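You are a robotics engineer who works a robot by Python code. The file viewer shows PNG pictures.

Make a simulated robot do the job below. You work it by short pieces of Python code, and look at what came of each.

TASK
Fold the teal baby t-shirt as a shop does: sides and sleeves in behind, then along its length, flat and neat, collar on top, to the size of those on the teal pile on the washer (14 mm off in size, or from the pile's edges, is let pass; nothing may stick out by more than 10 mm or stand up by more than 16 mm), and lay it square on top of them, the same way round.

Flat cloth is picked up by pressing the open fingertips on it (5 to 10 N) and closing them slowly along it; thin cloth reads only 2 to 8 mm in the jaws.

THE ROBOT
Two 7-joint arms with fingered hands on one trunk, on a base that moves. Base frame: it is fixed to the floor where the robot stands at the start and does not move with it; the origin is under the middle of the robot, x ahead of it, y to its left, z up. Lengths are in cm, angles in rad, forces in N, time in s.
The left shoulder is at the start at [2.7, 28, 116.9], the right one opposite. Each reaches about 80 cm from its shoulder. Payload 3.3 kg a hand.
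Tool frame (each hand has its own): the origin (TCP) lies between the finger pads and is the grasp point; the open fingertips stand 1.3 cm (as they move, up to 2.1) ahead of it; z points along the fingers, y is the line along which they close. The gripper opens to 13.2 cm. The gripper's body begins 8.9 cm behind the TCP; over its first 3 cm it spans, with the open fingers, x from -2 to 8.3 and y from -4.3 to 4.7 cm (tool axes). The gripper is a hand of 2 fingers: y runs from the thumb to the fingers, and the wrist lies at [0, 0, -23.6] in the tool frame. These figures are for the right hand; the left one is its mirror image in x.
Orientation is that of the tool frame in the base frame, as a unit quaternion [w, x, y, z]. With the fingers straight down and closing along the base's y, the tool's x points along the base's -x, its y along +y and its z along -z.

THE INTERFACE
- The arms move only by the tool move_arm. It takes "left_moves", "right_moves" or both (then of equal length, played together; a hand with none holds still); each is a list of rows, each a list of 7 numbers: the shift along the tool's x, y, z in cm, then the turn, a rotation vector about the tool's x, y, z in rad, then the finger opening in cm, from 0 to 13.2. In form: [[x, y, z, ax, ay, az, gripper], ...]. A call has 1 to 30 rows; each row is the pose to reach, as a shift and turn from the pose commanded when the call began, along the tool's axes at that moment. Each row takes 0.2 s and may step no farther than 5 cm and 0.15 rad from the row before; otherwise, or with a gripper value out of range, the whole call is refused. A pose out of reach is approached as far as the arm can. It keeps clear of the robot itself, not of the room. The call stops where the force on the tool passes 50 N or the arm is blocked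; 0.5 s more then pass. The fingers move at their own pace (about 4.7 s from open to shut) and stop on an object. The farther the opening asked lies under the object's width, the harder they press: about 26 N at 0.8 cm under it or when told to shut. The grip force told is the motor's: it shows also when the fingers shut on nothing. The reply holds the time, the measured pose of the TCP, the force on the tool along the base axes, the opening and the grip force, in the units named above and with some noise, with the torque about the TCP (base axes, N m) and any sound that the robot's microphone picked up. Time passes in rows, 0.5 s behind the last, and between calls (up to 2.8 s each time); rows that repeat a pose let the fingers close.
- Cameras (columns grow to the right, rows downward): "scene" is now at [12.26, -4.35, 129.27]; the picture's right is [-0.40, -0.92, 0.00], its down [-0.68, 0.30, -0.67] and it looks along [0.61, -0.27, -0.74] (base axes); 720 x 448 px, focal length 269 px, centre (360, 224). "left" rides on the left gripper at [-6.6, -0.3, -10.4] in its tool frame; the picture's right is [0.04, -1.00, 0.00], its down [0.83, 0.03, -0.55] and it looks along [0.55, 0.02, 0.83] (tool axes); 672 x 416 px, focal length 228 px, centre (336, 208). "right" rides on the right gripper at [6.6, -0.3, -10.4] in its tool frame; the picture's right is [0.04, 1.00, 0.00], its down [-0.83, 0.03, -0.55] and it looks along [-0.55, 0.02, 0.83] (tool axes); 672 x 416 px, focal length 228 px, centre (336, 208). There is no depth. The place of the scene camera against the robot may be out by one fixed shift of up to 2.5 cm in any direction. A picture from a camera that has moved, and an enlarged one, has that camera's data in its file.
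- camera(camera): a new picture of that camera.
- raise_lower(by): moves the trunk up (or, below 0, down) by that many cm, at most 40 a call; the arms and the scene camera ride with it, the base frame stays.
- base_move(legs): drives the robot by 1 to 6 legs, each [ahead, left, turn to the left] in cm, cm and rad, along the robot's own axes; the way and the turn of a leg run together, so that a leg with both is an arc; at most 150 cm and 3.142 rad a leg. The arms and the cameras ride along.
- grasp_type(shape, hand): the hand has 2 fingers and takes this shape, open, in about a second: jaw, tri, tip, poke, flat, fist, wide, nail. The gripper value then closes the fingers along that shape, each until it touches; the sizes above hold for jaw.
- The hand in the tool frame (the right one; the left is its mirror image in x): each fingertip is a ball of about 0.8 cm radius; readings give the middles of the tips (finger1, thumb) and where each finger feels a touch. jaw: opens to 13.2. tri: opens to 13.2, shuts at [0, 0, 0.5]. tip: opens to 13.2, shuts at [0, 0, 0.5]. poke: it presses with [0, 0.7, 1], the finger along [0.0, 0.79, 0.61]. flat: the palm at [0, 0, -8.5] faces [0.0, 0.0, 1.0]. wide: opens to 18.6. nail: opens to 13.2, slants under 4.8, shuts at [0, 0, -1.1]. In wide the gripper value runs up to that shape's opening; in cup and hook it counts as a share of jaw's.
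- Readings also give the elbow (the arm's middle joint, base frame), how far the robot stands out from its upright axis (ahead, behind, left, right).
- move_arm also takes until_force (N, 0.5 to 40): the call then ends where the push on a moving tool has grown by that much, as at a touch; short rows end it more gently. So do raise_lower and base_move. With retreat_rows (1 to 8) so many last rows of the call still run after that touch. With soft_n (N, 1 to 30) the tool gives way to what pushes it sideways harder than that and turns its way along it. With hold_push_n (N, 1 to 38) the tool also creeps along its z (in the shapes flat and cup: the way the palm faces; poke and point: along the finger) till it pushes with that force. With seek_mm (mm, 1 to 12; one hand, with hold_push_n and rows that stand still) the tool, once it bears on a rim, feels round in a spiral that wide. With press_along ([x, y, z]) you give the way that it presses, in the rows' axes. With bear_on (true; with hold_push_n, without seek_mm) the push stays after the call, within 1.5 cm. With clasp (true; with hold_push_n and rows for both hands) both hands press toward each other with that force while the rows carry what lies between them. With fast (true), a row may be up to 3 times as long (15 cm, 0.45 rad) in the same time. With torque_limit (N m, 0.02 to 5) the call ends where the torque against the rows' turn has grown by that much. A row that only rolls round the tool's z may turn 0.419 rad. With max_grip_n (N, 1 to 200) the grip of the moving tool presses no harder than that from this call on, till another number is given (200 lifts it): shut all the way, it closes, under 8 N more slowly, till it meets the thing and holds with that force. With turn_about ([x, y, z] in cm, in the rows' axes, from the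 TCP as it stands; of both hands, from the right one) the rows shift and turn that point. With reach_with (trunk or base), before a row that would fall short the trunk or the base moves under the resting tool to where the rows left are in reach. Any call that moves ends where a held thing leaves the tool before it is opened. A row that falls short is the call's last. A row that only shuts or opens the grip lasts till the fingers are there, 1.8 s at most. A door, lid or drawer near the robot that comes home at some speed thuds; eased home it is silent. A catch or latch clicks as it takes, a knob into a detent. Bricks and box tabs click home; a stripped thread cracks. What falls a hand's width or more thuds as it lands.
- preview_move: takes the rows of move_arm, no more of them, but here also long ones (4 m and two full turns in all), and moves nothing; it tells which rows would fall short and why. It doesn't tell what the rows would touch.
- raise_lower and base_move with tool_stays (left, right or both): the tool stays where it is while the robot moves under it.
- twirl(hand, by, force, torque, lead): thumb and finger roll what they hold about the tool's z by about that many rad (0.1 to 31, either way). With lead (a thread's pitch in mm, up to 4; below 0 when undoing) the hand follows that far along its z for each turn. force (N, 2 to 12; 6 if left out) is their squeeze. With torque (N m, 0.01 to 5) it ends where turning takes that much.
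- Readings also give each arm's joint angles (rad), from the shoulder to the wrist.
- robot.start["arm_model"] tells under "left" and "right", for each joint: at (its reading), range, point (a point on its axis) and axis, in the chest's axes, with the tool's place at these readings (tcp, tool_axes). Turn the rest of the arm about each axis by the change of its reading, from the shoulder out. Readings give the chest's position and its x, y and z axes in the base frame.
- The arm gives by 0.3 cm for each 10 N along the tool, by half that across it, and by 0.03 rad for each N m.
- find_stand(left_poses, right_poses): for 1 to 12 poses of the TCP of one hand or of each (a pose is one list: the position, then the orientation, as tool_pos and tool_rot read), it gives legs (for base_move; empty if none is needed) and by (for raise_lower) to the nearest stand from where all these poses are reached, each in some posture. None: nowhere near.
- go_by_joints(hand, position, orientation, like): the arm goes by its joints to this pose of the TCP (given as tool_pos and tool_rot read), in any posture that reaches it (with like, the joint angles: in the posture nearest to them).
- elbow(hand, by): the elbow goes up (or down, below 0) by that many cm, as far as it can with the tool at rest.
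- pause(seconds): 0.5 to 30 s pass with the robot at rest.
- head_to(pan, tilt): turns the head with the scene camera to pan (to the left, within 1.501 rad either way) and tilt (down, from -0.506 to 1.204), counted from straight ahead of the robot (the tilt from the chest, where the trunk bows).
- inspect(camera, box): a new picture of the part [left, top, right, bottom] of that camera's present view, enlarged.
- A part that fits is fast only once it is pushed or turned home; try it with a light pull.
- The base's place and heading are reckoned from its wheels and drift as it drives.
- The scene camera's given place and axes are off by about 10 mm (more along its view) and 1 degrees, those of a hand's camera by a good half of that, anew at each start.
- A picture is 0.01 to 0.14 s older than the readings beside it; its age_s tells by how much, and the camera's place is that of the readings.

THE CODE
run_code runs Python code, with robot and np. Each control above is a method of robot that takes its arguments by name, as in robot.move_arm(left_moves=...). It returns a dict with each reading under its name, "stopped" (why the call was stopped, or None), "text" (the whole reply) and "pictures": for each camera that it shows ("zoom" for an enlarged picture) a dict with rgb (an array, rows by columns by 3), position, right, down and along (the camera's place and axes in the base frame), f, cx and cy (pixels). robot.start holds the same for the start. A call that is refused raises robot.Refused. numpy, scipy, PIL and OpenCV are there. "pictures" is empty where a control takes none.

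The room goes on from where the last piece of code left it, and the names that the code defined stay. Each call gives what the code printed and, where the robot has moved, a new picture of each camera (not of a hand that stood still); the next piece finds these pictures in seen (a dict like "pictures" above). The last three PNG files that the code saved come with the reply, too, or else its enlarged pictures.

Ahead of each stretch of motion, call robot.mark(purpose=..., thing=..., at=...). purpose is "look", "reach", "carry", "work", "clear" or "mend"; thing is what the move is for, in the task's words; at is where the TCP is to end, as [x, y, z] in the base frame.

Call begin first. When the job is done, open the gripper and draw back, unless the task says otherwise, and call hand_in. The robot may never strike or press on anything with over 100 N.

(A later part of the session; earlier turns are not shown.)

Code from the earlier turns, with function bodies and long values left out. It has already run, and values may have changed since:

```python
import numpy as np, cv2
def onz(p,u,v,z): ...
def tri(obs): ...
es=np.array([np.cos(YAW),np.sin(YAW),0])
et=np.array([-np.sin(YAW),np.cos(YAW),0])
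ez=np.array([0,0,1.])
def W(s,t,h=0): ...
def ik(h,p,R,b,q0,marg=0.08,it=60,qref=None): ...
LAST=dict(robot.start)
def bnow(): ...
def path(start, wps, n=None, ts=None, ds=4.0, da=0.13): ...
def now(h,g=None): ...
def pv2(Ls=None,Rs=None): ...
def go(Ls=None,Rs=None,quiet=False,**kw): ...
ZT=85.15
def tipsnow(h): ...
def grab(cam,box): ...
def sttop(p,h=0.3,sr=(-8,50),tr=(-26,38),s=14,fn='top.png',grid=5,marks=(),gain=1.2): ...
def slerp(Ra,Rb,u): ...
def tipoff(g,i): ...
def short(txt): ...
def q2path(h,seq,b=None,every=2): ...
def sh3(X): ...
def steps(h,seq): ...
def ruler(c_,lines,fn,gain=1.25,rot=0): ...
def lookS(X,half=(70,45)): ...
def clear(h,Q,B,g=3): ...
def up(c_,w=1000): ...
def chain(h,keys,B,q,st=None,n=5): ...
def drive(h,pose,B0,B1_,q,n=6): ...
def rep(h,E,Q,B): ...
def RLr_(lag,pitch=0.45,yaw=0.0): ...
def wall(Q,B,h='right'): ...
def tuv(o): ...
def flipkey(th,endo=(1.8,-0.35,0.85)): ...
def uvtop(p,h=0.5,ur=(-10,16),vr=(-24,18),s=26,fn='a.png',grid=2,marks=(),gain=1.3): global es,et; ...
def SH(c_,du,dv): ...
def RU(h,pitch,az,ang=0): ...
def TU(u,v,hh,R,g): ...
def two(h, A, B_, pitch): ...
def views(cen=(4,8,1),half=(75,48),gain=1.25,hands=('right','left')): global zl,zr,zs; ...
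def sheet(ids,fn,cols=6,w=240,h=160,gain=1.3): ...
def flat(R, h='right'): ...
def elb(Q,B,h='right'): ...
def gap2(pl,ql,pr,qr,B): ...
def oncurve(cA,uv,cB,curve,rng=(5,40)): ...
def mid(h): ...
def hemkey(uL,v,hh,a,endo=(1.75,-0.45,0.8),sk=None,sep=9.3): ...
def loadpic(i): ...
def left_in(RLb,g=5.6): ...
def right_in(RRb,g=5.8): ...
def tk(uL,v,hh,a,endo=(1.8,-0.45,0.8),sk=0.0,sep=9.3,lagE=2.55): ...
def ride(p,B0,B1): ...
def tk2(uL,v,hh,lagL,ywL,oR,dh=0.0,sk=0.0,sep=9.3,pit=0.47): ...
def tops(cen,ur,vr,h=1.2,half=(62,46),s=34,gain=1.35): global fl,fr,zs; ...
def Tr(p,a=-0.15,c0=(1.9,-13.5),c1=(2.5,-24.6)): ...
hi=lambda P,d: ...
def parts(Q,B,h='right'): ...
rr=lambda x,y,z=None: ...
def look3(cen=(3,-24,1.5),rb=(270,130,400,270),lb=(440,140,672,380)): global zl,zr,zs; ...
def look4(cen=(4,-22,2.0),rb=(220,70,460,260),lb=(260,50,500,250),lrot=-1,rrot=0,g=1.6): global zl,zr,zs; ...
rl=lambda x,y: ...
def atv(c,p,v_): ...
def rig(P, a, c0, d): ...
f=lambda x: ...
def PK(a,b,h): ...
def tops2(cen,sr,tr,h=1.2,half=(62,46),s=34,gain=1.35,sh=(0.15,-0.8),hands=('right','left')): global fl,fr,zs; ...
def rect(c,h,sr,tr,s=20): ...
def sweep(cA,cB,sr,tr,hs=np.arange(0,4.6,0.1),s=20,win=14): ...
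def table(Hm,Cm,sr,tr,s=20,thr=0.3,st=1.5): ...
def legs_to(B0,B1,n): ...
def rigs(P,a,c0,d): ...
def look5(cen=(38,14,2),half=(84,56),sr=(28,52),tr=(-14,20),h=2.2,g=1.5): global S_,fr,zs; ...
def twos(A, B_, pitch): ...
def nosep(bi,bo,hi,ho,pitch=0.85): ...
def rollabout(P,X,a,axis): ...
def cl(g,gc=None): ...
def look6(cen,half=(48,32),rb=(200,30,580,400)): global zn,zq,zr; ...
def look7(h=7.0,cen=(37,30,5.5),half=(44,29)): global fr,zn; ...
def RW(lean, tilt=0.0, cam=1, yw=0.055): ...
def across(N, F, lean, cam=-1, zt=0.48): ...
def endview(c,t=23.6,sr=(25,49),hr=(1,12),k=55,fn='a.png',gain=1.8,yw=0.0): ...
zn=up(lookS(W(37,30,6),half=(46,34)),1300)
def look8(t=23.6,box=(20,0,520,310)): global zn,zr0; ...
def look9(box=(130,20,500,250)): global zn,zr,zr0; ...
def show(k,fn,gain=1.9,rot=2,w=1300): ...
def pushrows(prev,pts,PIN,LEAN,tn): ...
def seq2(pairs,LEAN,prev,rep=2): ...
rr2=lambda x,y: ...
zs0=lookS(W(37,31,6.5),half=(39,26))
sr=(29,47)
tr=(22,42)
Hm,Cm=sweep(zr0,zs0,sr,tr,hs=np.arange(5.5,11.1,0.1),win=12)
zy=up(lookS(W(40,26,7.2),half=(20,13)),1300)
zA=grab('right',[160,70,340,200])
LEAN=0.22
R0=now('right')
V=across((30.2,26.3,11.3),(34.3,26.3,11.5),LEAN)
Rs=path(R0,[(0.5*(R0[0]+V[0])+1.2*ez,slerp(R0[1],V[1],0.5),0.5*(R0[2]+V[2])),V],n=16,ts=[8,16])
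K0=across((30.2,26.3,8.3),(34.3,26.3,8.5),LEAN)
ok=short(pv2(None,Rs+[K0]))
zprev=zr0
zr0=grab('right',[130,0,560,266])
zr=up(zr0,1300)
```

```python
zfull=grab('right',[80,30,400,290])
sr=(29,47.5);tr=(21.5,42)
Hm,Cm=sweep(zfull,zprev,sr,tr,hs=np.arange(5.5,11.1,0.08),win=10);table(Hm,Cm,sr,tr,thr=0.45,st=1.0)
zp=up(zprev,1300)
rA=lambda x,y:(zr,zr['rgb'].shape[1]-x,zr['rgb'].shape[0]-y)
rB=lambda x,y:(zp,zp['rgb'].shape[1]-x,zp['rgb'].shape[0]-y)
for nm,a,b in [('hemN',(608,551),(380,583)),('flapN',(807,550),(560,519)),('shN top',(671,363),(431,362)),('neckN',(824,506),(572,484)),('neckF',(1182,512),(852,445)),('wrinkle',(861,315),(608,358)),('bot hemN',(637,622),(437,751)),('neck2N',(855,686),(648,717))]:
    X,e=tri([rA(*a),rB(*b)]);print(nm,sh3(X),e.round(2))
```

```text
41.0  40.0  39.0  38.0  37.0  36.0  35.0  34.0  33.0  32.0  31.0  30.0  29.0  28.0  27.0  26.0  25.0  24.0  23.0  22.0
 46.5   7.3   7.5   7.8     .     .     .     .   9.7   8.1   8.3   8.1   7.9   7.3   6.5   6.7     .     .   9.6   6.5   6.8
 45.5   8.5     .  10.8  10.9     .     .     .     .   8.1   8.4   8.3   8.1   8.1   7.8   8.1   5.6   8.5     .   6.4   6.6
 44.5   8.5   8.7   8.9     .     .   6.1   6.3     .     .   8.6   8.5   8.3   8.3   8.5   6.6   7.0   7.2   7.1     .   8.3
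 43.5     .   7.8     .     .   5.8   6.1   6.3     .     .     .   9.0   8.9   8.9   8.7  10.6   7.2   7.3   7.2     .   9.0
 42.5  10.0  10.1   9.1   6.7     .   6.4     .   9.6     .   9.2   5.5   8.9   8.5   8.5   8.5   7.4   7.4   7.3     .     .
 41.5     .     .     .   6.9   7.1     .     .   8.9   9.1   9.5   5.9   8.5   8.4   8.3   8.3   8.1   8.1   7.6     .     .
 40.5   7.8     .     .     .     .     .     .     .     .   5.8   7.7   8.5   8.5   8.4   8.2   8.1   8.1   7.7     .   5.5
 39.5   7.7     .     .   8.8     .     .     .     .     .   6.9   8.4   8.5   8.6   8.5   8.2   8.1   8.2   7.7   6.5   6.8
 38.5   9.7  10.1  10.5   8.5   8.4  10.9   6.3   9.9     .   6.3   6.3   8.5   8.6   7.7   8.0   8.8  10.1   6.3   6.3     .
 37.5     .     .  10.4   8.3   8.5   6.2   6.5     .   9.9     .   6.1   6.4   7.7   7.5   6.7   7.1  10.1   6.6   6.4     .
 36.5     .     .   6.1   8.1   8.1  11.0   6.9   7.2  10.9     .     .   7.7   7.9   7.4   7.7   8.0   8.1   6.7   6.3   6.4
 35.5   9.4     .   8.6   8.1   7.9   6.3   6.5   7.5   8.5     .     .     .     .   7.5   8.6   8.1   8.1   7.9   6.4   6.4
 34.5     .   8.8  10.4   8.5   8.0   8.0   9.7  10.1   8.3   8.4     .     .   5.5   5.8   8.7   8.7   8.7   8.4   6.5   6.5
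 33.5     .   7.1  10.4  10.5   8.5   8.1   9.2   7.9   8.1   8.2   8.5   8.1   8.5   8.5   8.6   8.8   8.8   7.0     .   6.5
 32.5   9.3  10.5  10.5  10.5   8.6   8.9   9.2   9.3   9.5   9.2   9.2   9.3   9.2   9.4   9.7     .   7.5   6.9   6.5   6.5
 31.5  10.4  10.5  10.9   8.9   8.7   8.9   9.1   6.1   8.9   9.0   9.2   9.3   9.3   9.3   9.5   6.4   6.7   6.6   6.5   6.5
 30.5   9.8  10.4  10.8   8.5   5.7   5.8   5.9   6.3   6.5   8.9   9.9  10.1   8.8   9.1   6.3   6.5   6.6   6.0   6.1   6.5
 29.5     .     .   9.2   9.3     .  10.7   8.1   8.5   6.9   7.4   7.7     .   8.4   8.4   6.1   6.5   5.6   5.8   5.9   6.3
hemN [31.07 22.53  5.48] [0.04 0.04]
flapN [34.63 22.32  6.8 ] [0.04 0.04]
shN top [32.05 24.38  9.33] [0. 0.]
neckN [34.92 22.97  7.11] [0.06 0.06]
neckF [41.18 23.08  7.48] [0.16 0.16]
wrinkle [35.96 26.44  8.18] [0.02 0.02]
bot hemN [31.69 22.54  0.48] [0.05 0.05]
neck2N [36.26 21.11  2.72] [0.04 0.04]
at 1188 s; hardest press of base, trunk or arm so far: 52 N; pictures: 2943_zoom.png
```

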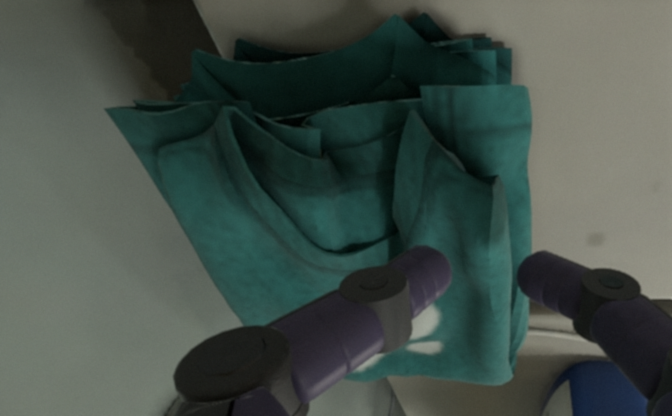

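```python
R0=now('right');K0=across((30.35,26.3,8.3),(34.1,26.35,8.55),LEAN);K0=(K0[0],K0[1],2.45)
Rs=path(R0,[K0],n=5)
r=go(None,Rs,quiet=True);print(r['right_ft_force'],[sh3(t) for t in tipsnow('right')])
zr0=grab('right',[190,60,500,252]);zr=up(zr0,1300);ruler(zr,[],'b.png',1.7,rot=2)
Rs=[(K0[0]-d*es-0.08*d*ez,K0[1],0.0) for d in (0.1,0.25,0.4,0.5,0.55,0.55,0.55)]
robot.mark(purpose='work',thing='folded teal baby t-shirt (lay the near shoulder flat)',at=[float(x) for x in Rs[-1][0]-0.8*es-0.7*et])
r=go(None,Rs,max_grip_n=9);print([sh3(t) for t in tipsnow('right')])
zr0=grab('right',[130,20,560,286]);zr=up(zr0,1300);ruler(zr,[],'r.png',1.7,rot=2)
zn=up(lookS(W(37,30,6),half=(46,32)),1300);ruler(zn,[],'s.png',1.6)
```

```text
[-0.3, 0.0, 0.6] [array([30.13, 26.19,  8.22]), array([34.15, 26.33,  8.55])]
t=1190.8 stopped=None
L st=[-31.61  53.75] h=5.91 F=[1.3, 2.1, -1.5] w=0.06 g=3.0 q=[0.12, 0.46, -0.48, 2.4, -0.81, -0.75, 2.47] tips=[[0.03, 0.65, 0.55], [0.04, -0.72, 0.41]]
R st=[31.66 26.27] h=8.83 F=[0.2, 0.1, 0.5] w=0.00 g=9.3 q=[2.29, 1.27, -2.3, 0.96, -1.42, 0.31, -0.79] tips=[[-0.01, 0.89, 0.72], [-0.01, -0.79, 0.7]]
left_mean force: [1.29, 2.19, -1.39]
right_mean force: [0.12, 0.13, 0.5]
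right joints allow a turn about the tool's z of: [3.84, -2.269]
hardest press of base, trunk or arm so far: 52 N
stops so far: 3
[array([30.82, 26.43,  8.07]), array([32.49, 26.45,  8.2 ])]
at 1191 s; hardest press of base, trunk or arm so far: 52 N; pictures: scene, right, b.png, r.png, s.png
```

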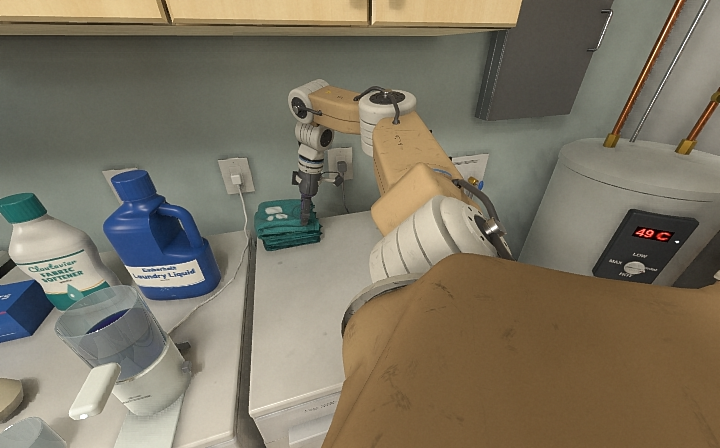

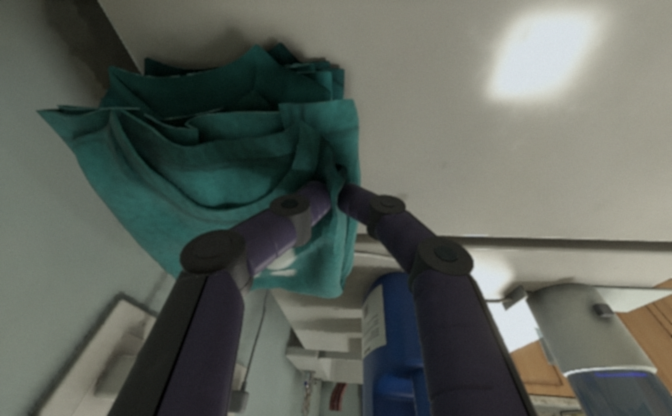

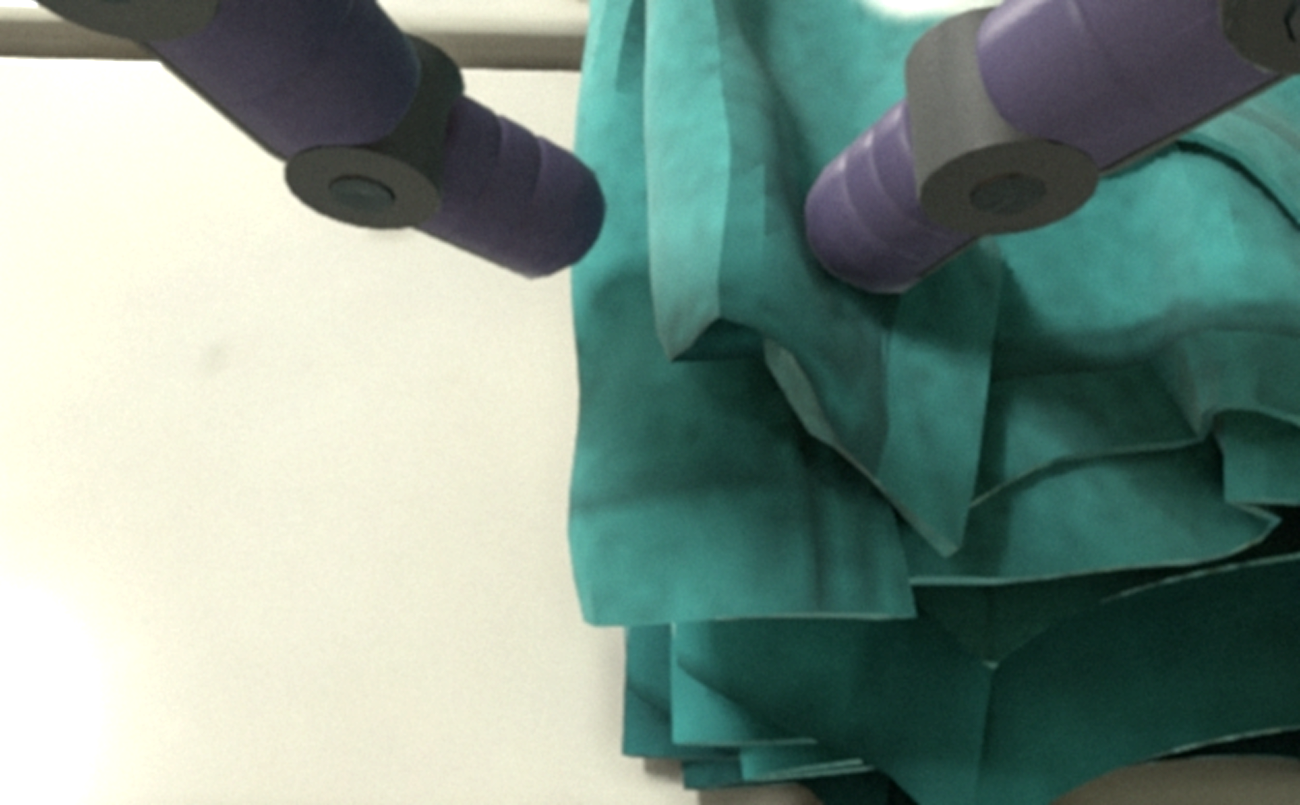

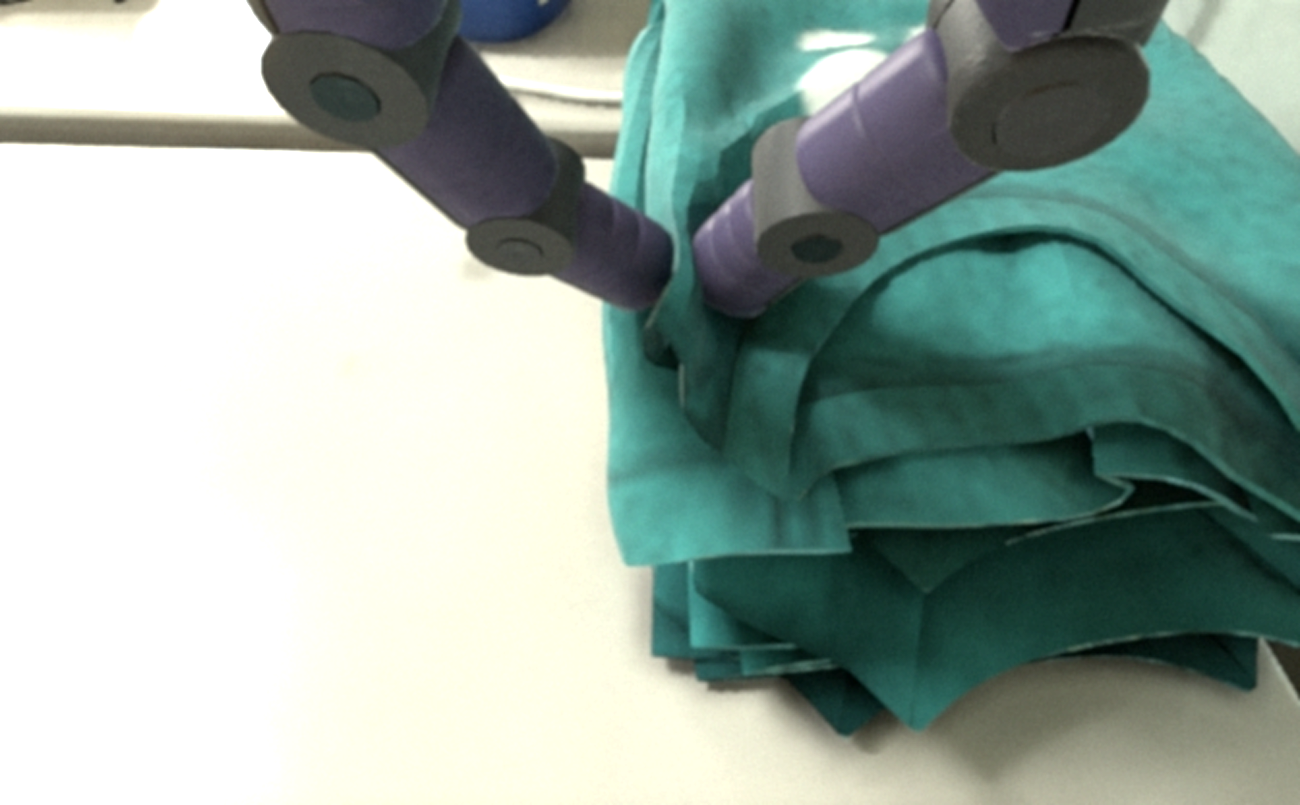

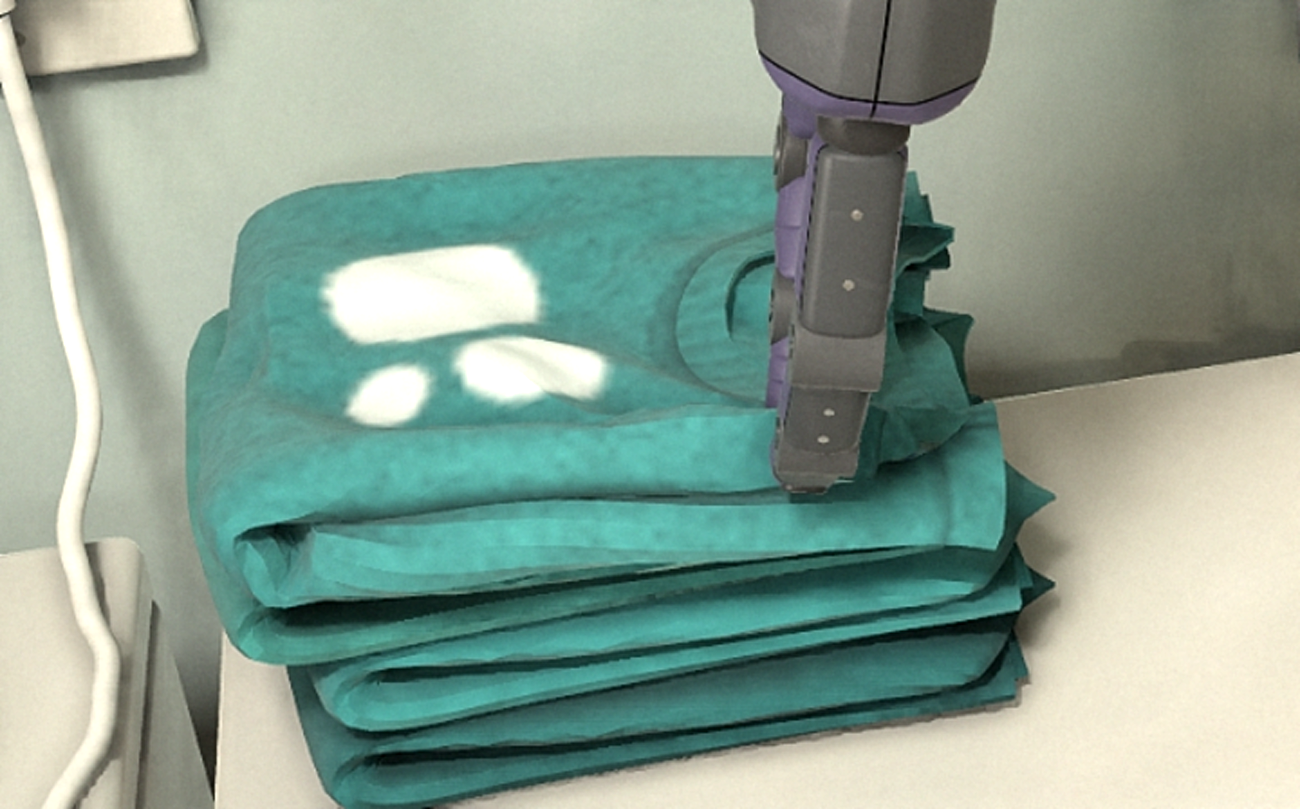

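```python
R0=now('right')
Rs=[(R0[0]-d*et+0.25*np.sin(np.pi*min(d/0.7,1))*ez,R0[1],0.0) for d in (0.2,0.45,0.7)]
E=Rs[-1]
Rs+=[(E[0]-d*es,E[1],2.0) for d in (0.1,0.35,0.6,0.85,1.0,1.05)]
ok=short(pv2(None,Rs));print(ok);assert ok=='every row is in reach'
r=go(None,Rs);print([sh3(t) for t in tipsnow('right')])
zr0=grab('right',[130,20,560,286]);zr=up(zr0,1300);ruler(zr,[],'r.png',1.7,rot=2)
zn=up(lookS(W(37,30,6),half=(46,32)),1300);ruler(zn,[],'s.png',1.6)
```

```text
every row is in reach
t=1193.6 stopped=None
L st=[-31.61  53.75] h=5.91 F=[1.3, 2.3, -1.3] w=0.04 g=2.6 q=[0.13, 0.46, -0.48, 2.4, -0.81, -0.75, 2.47] tips=[[0.03, 0.65, 0.55], [0.04, -0.72, 0.41]]
R st=[30.61 25.57] h=8.86 F=[-0.1, 0.3, 0.4] w=2.07 g=0.1 q=[2.35, 1.34, -2.27, 1.06, -1.46, 0.24, -0.76] tips=[[-0.1, 1.75, 0.56], [-0.01, -1.81, 0.52]]
right joints allow a turn about the tool's z of: [3.665, -2.269]
hardest press of base, trunk or arm so far: 52 N
stops so far: 3
[array([28.9 , 25.76,  8.23]), array([32.45, 25.72,  8.47])]
at 1194 s; hardest press of base, trunk or arm so far: 52 N; pictures: scene, right, r.png, s.png
```

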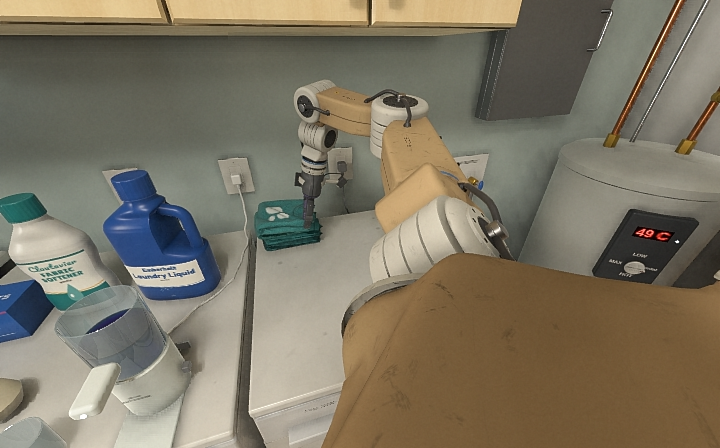

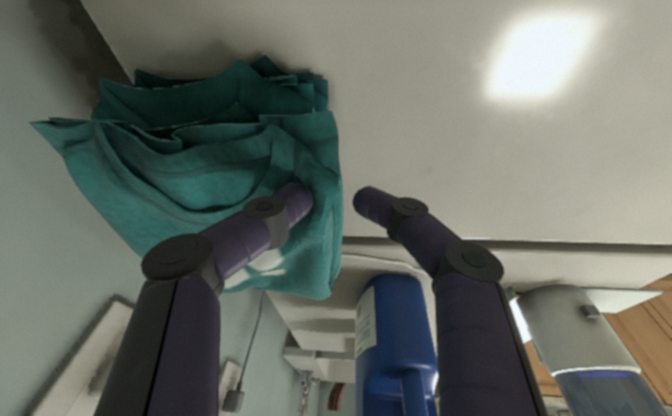

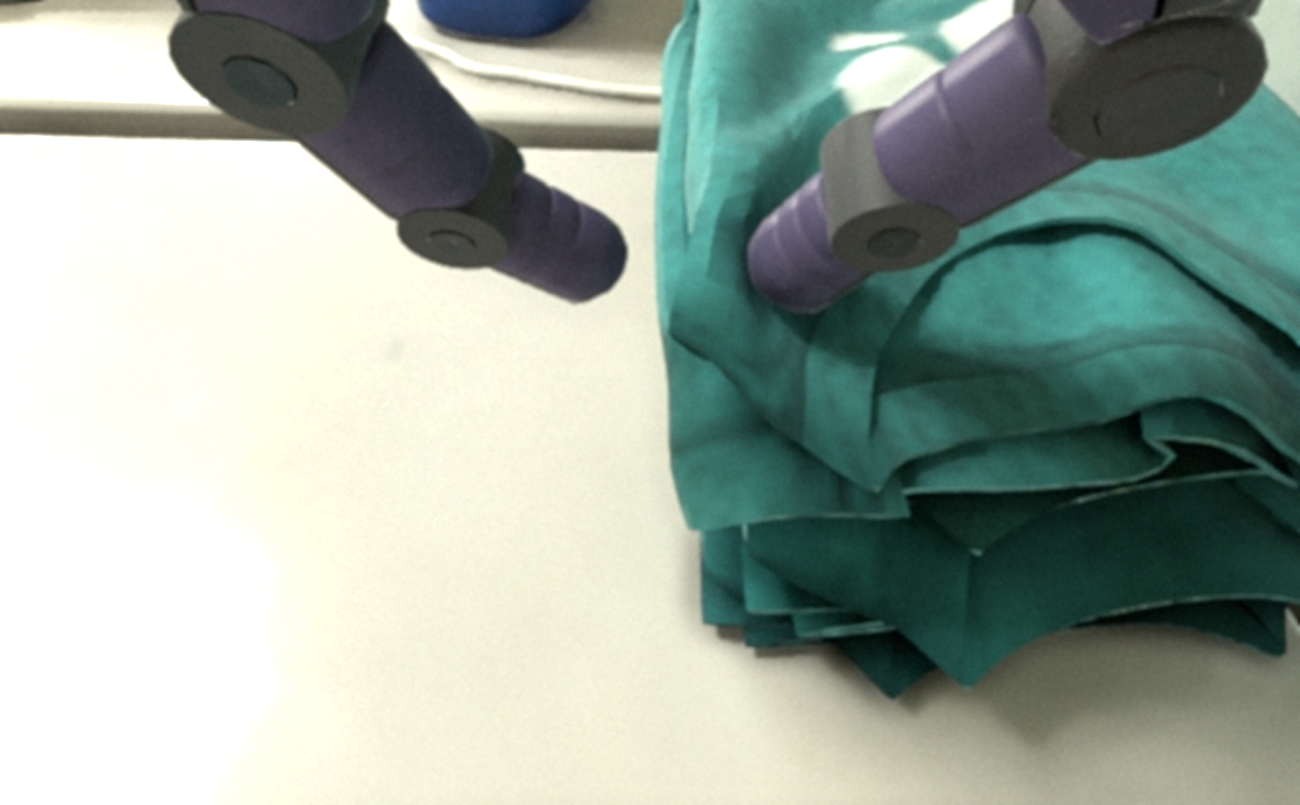

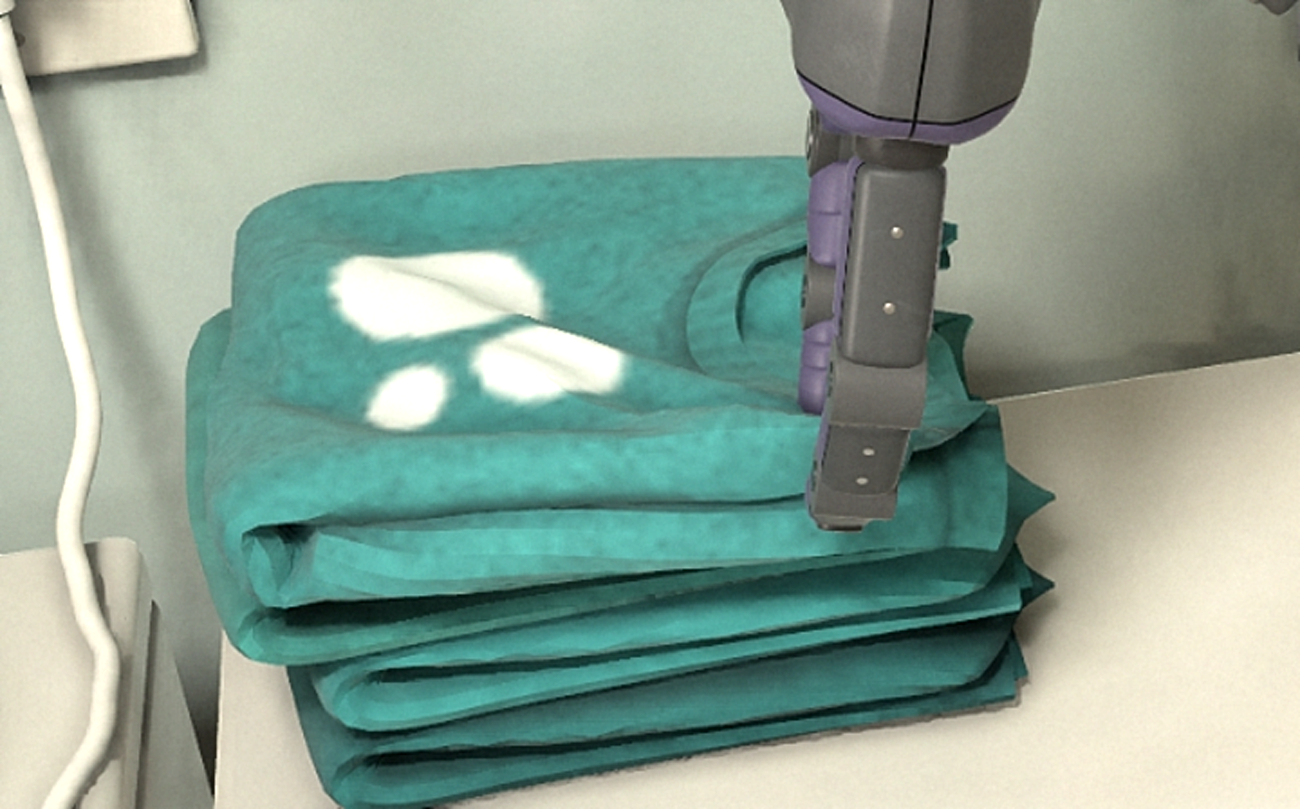

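```python
R0=now('right');B=bnow();q0=np.array(LAST['right_joint angles'])
for pitch in (0.75,0.9,1.0):
    V=twos((42.3,27.3,12.0),(41.9,34.0,12.0),pitch);K0=twos((42.3,27.3,8.4),(41.9,34.0,8.3),pitch);K1=twos((44.8,27.3,8.4),(44.4,34.0,8.3),pitch)
    U=(R0[0]+3.0*ez+0.5*es,R0[1],R0[2])
    Rs=path(R0,[U,V],n=18,ts=[3.5,18])
    Q=q2path('right',Rs+[K0,K1]);q,e,P=ik('right',K1[0],K1[1],B,Q[-1])
    print(pitch,short(pv2(None,Rs+[K0,K1])),steps('right',Rs),Q[[8,17,19]].round(2),round(e,2),'elb',sh3(P[3]),'cam',sh3(V[0]+V[1]@np.array([6.6,0,-10.4])))
    print([x.min().round(1) for x in clear('right',Q,B)], min(min((P_[0]+P_[1]@tipoff(P_[2],i))[2]-ZT for i in (0,1)) for P_ in Rs[3:]))
```

```text
0.75 every row is in reach (np.float64(1.33), np.float64(0.126)) [[ 2.46  1.14 -2.55  1.2  -1.37  0.1  -1.11]
 [ 2.3   1.17 -2.55  1.37 -1.   -0.45 -1.98]
 [ 2.11  1.11 -2.54  1.21 -0.83 -0.37 -2.02]] 0.0 elb [12.   13.54 36.82] cam [38.64 30.44 24.25]
[np.float64(23.0), np.float64(12.5), np.float64(17.6)] 11.124947062342216
0.9 every row is in reach (np.float64(1.34), np.float64(0.122)) [[ 2.43  1.12 -2.55  1.11 -1.37  0.19 -1.19]
 [ 2.28  1.09 -2.55  1.18 -1.04 -0.18 -2.05]
 [ 2.08  1.03 -2.54  1.   -0.89 -0.09 -2.07]] 0.0 elb [11.71 15.95 37.38] cam [40.51 30.56 24.63]
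[np.float64(25.4), np.float64(13.7), np.float64(17.4)] 11.22107480123222
1.0 every row is in reach (np.float64(1.34), np.float64(0.12)) [[ 2.4   1.11 -2.55  1.03 -1.37  0.27 -1.24]
 [ 2.23  1.02 -2.55  1.   -1.06  0.01 -2.12]
 [ 2.01  0.95 -2.55  0.78 -0.92  0.14 -2.14]] 0.0 elb [11.31 18.62 37.02] cam [41.78 30.63 24.72]
[np.float64(26.5), np.float64(14.4), np.float64(17.0)] 11.274994736847987
at 1194 s; hardest press of base, trunk or arm so far: 52 N; pictures: scene
```

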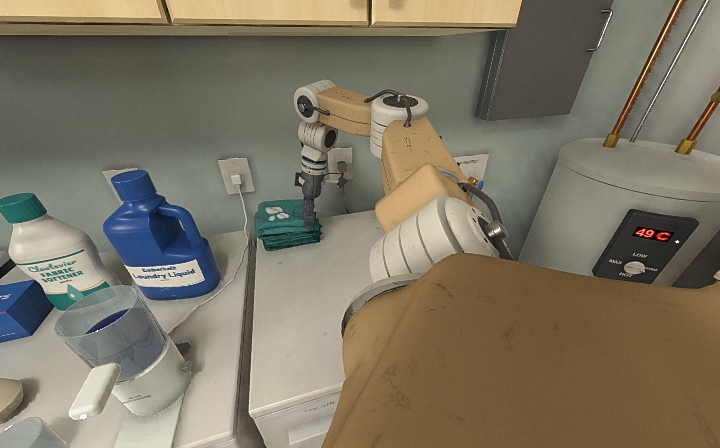

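```python
PITCH=0.9
V=twos((41.8,27.3,12.2),(41.4,34.0,12.2),PITCH);U=(R0[0]+3.0*ez+0.5*es,R0[1],R0[2])
Rs=path(R0,[U,V],n=18,ts=[3.5,18])
robot.mark(purpose='reach',thing='folded teal baby t-shirt (far shoulder)',at=[float(x) for x in V[0]-3.8*ez])
r=go(None,Rs);print([sh3(t) for t in tipsnow('right')])
look7(7.2,half=(46,32))
zr0=grab('right',[150,0,520,300]);zr=up(zr0,1200);ruler(zr,[],'r.png',1.6)
```

```text
t=1197.6 stopped=None
L st=[-31.61  53.76] h=5.92 F=[1.5, 2.2, -1.4] w=0.10 g=2.5 q=[0.13, 0.46, -0.49, 2.41, -0.81, -0.76, 2.48] tips=[[0.03, 0.65, 0.55], [0.04, -0.72, 0.41]]
R st=[41.3  30.62] h=12.56 F=[0.2, 0.5, 0.7] w=5.02 g=0.1 q=[2.17, 1.18, -2.2, 1.19, -1.19, -0.35, -2.15] tips=[[0.1, 3.34, 0.44], [-0.1, -3.44, 0.52]]
right joints allow a turn about the tool's z of: [5.411, -0.873]
hardest press of base, trunk or arm so far: 52 N
stops so far: 3
[array([41.85, 27.31, 12.28]), array([41.34, 34.07, 12.08])]
[40.13 30.68 24.05]
at 1198 s; hardest press of base, trunk or arm so far: 52 N; pictures: scene, right, s.png, a.png, r.png
```

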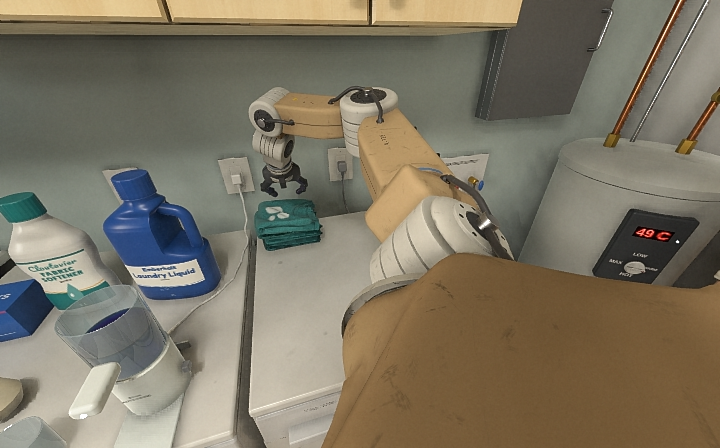

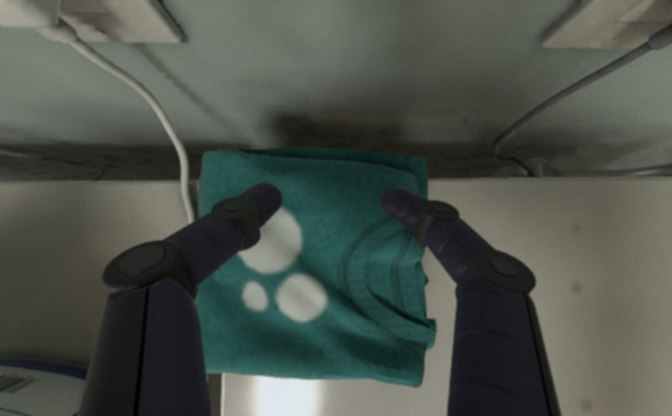

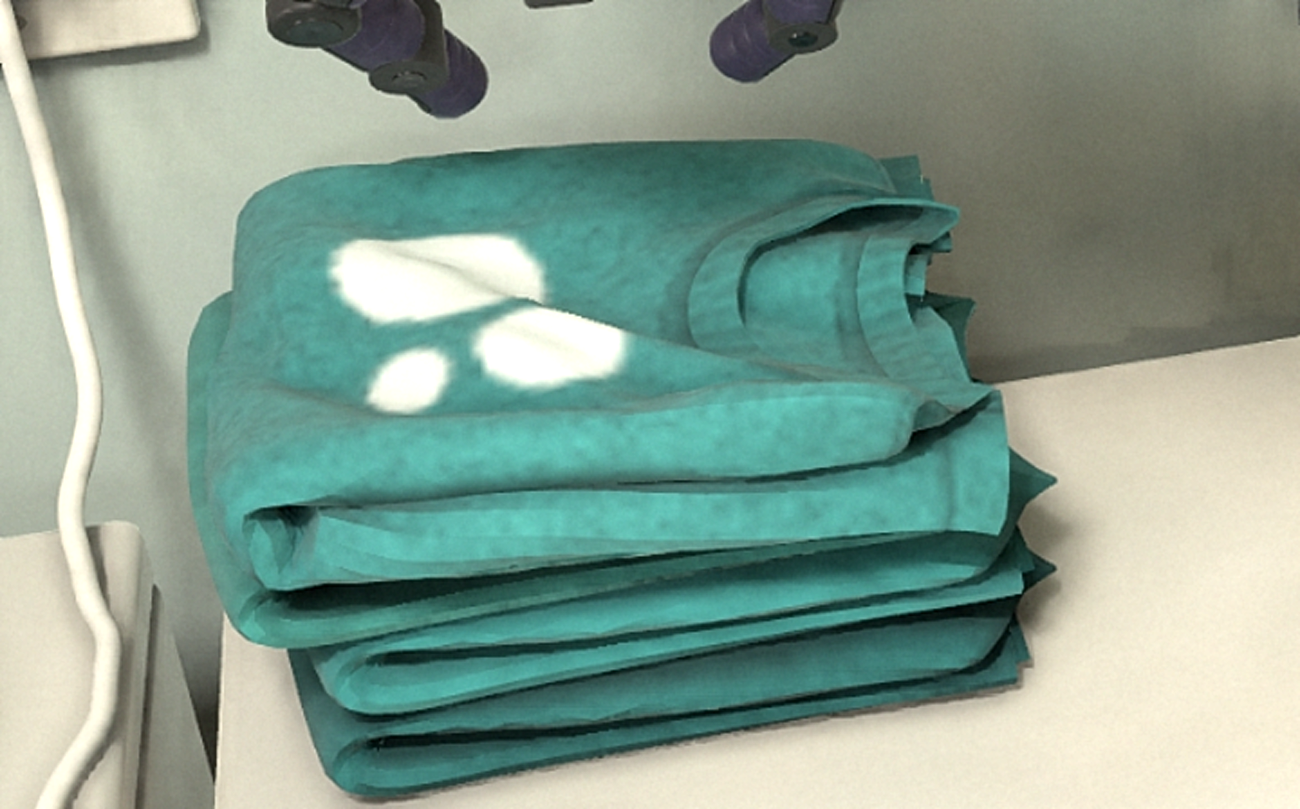

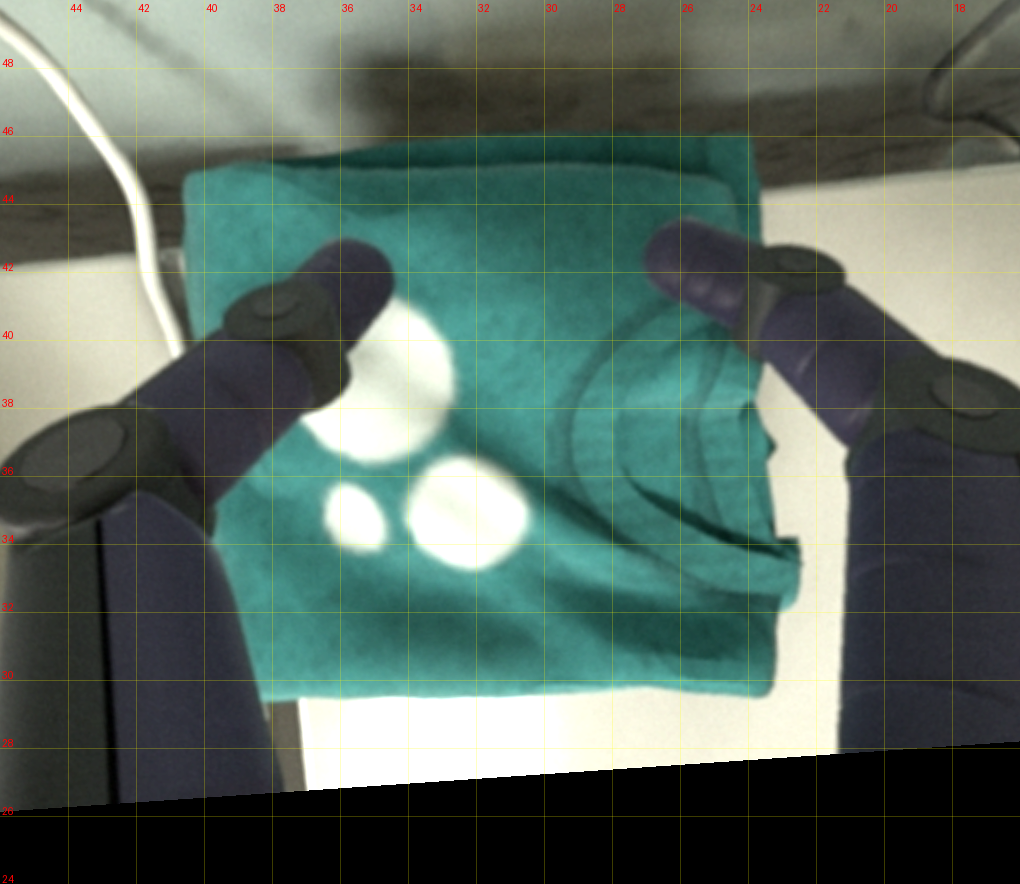

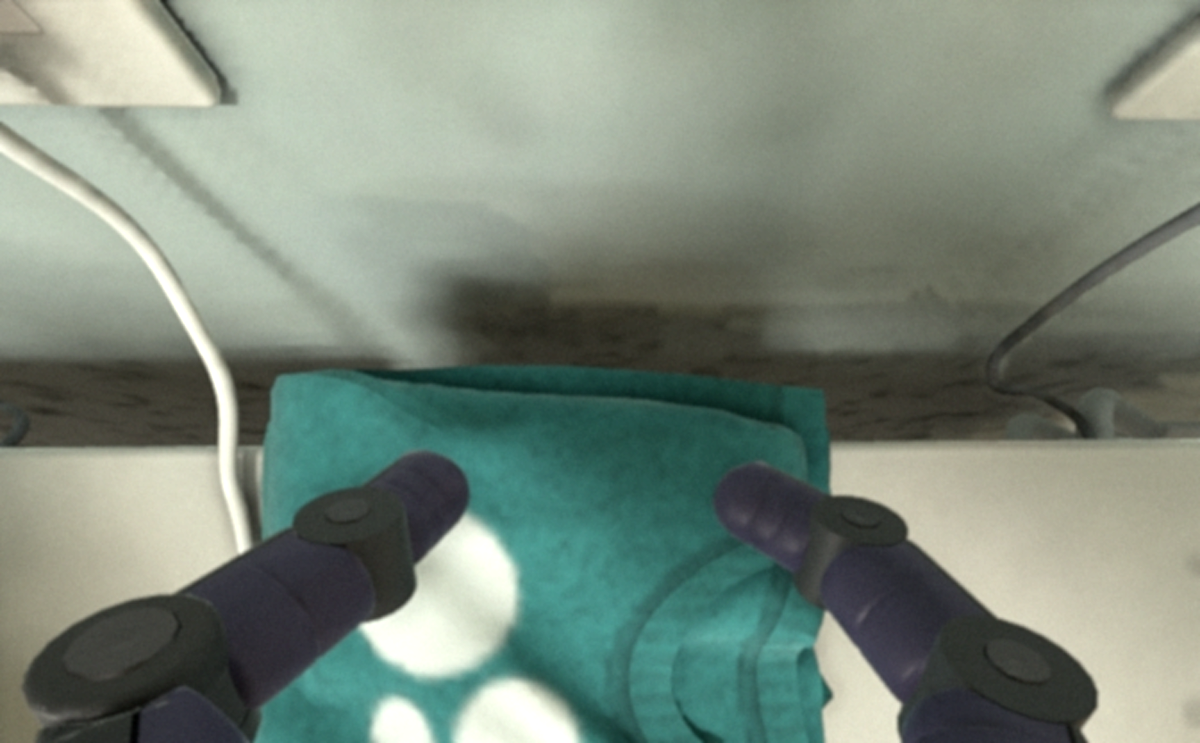

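```python
R0=now('right');g_=R0[2]
K0=twos((42.0,27.0,8.3),(41.9,33.7,8.45),PITCH);K1=twos((43.6,26.85,8.25),(42.95,33.55,8.4),PITCH);K0=(K0[0],K0[1],5.05);K1=(K1[0],K1[1],5.05)
Rs=path(R0,[(K0[0]+0.9*ez,K0[1],5.05),K0],n=7,ts=[4,7])
ok=short(pv2(None,Rs+[K1]));print(ok);assert ok=='every row is in reach'
r=go(None,Rs,quiet=True);print(r['right_ft_force'],[sh3(t) for t in tipsnow('right')])
zb=up(lookS(W(37,30,6),half=(46,32)),1300);ruler(zb,[],'b.png',1.6)
robot.mark(purpose='work',thing='folded teal baby t-shirt (smooth the collar half out)',at=[float(x) for x in K1[0]])
r=go(None,path(K0,[K1],n=7));print([sh3(t) for t in tipsnow('right')])
look7(7.2,half=(46,32))
```

```text
every row is in reach
[-0.2, 0.2, 0.7] [array([42.15, 26.93,  8.47]), array([41.93, 33.71,  8.44])]
t=1201.8 stopped=None
L st=[-31.61  53.74] h=5.92 F=[1.5, 2.1, -1.4] w=0.00 g=3.0 q=[0.12, 0.46, -0.48, 2.4, -0.81, -0.75, 2.47] tips=[[0.03, 0.65, 0.55], [0.04, -0.72, 0.41]]
R st=[42.97 30.16] h=8.66 F=[-0.6, 0.3, 0.5] w=5.02 g=0.1 q=[2.01, 1.23, -2.14, 1.14, -1.03, -0.33, -2.25] tips=[[0.1, 3.34, 0.44], [-0.1, -3.44, 0.52]]
right joints allow a turn about the tool's z of: [5.585, -0.873]
hardest press of base, trunk or arm so far: 52 N
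stops so far: 3
[array([43.62, 26.87,  8.29]), array([42.89, 33.62,  8.28])]
[41.8  29.86 20.14]
at 1202 s; hardest press of base, trunk or arm so far: 52 N; pictures: scene, right, b.png, s.png, a.png
```

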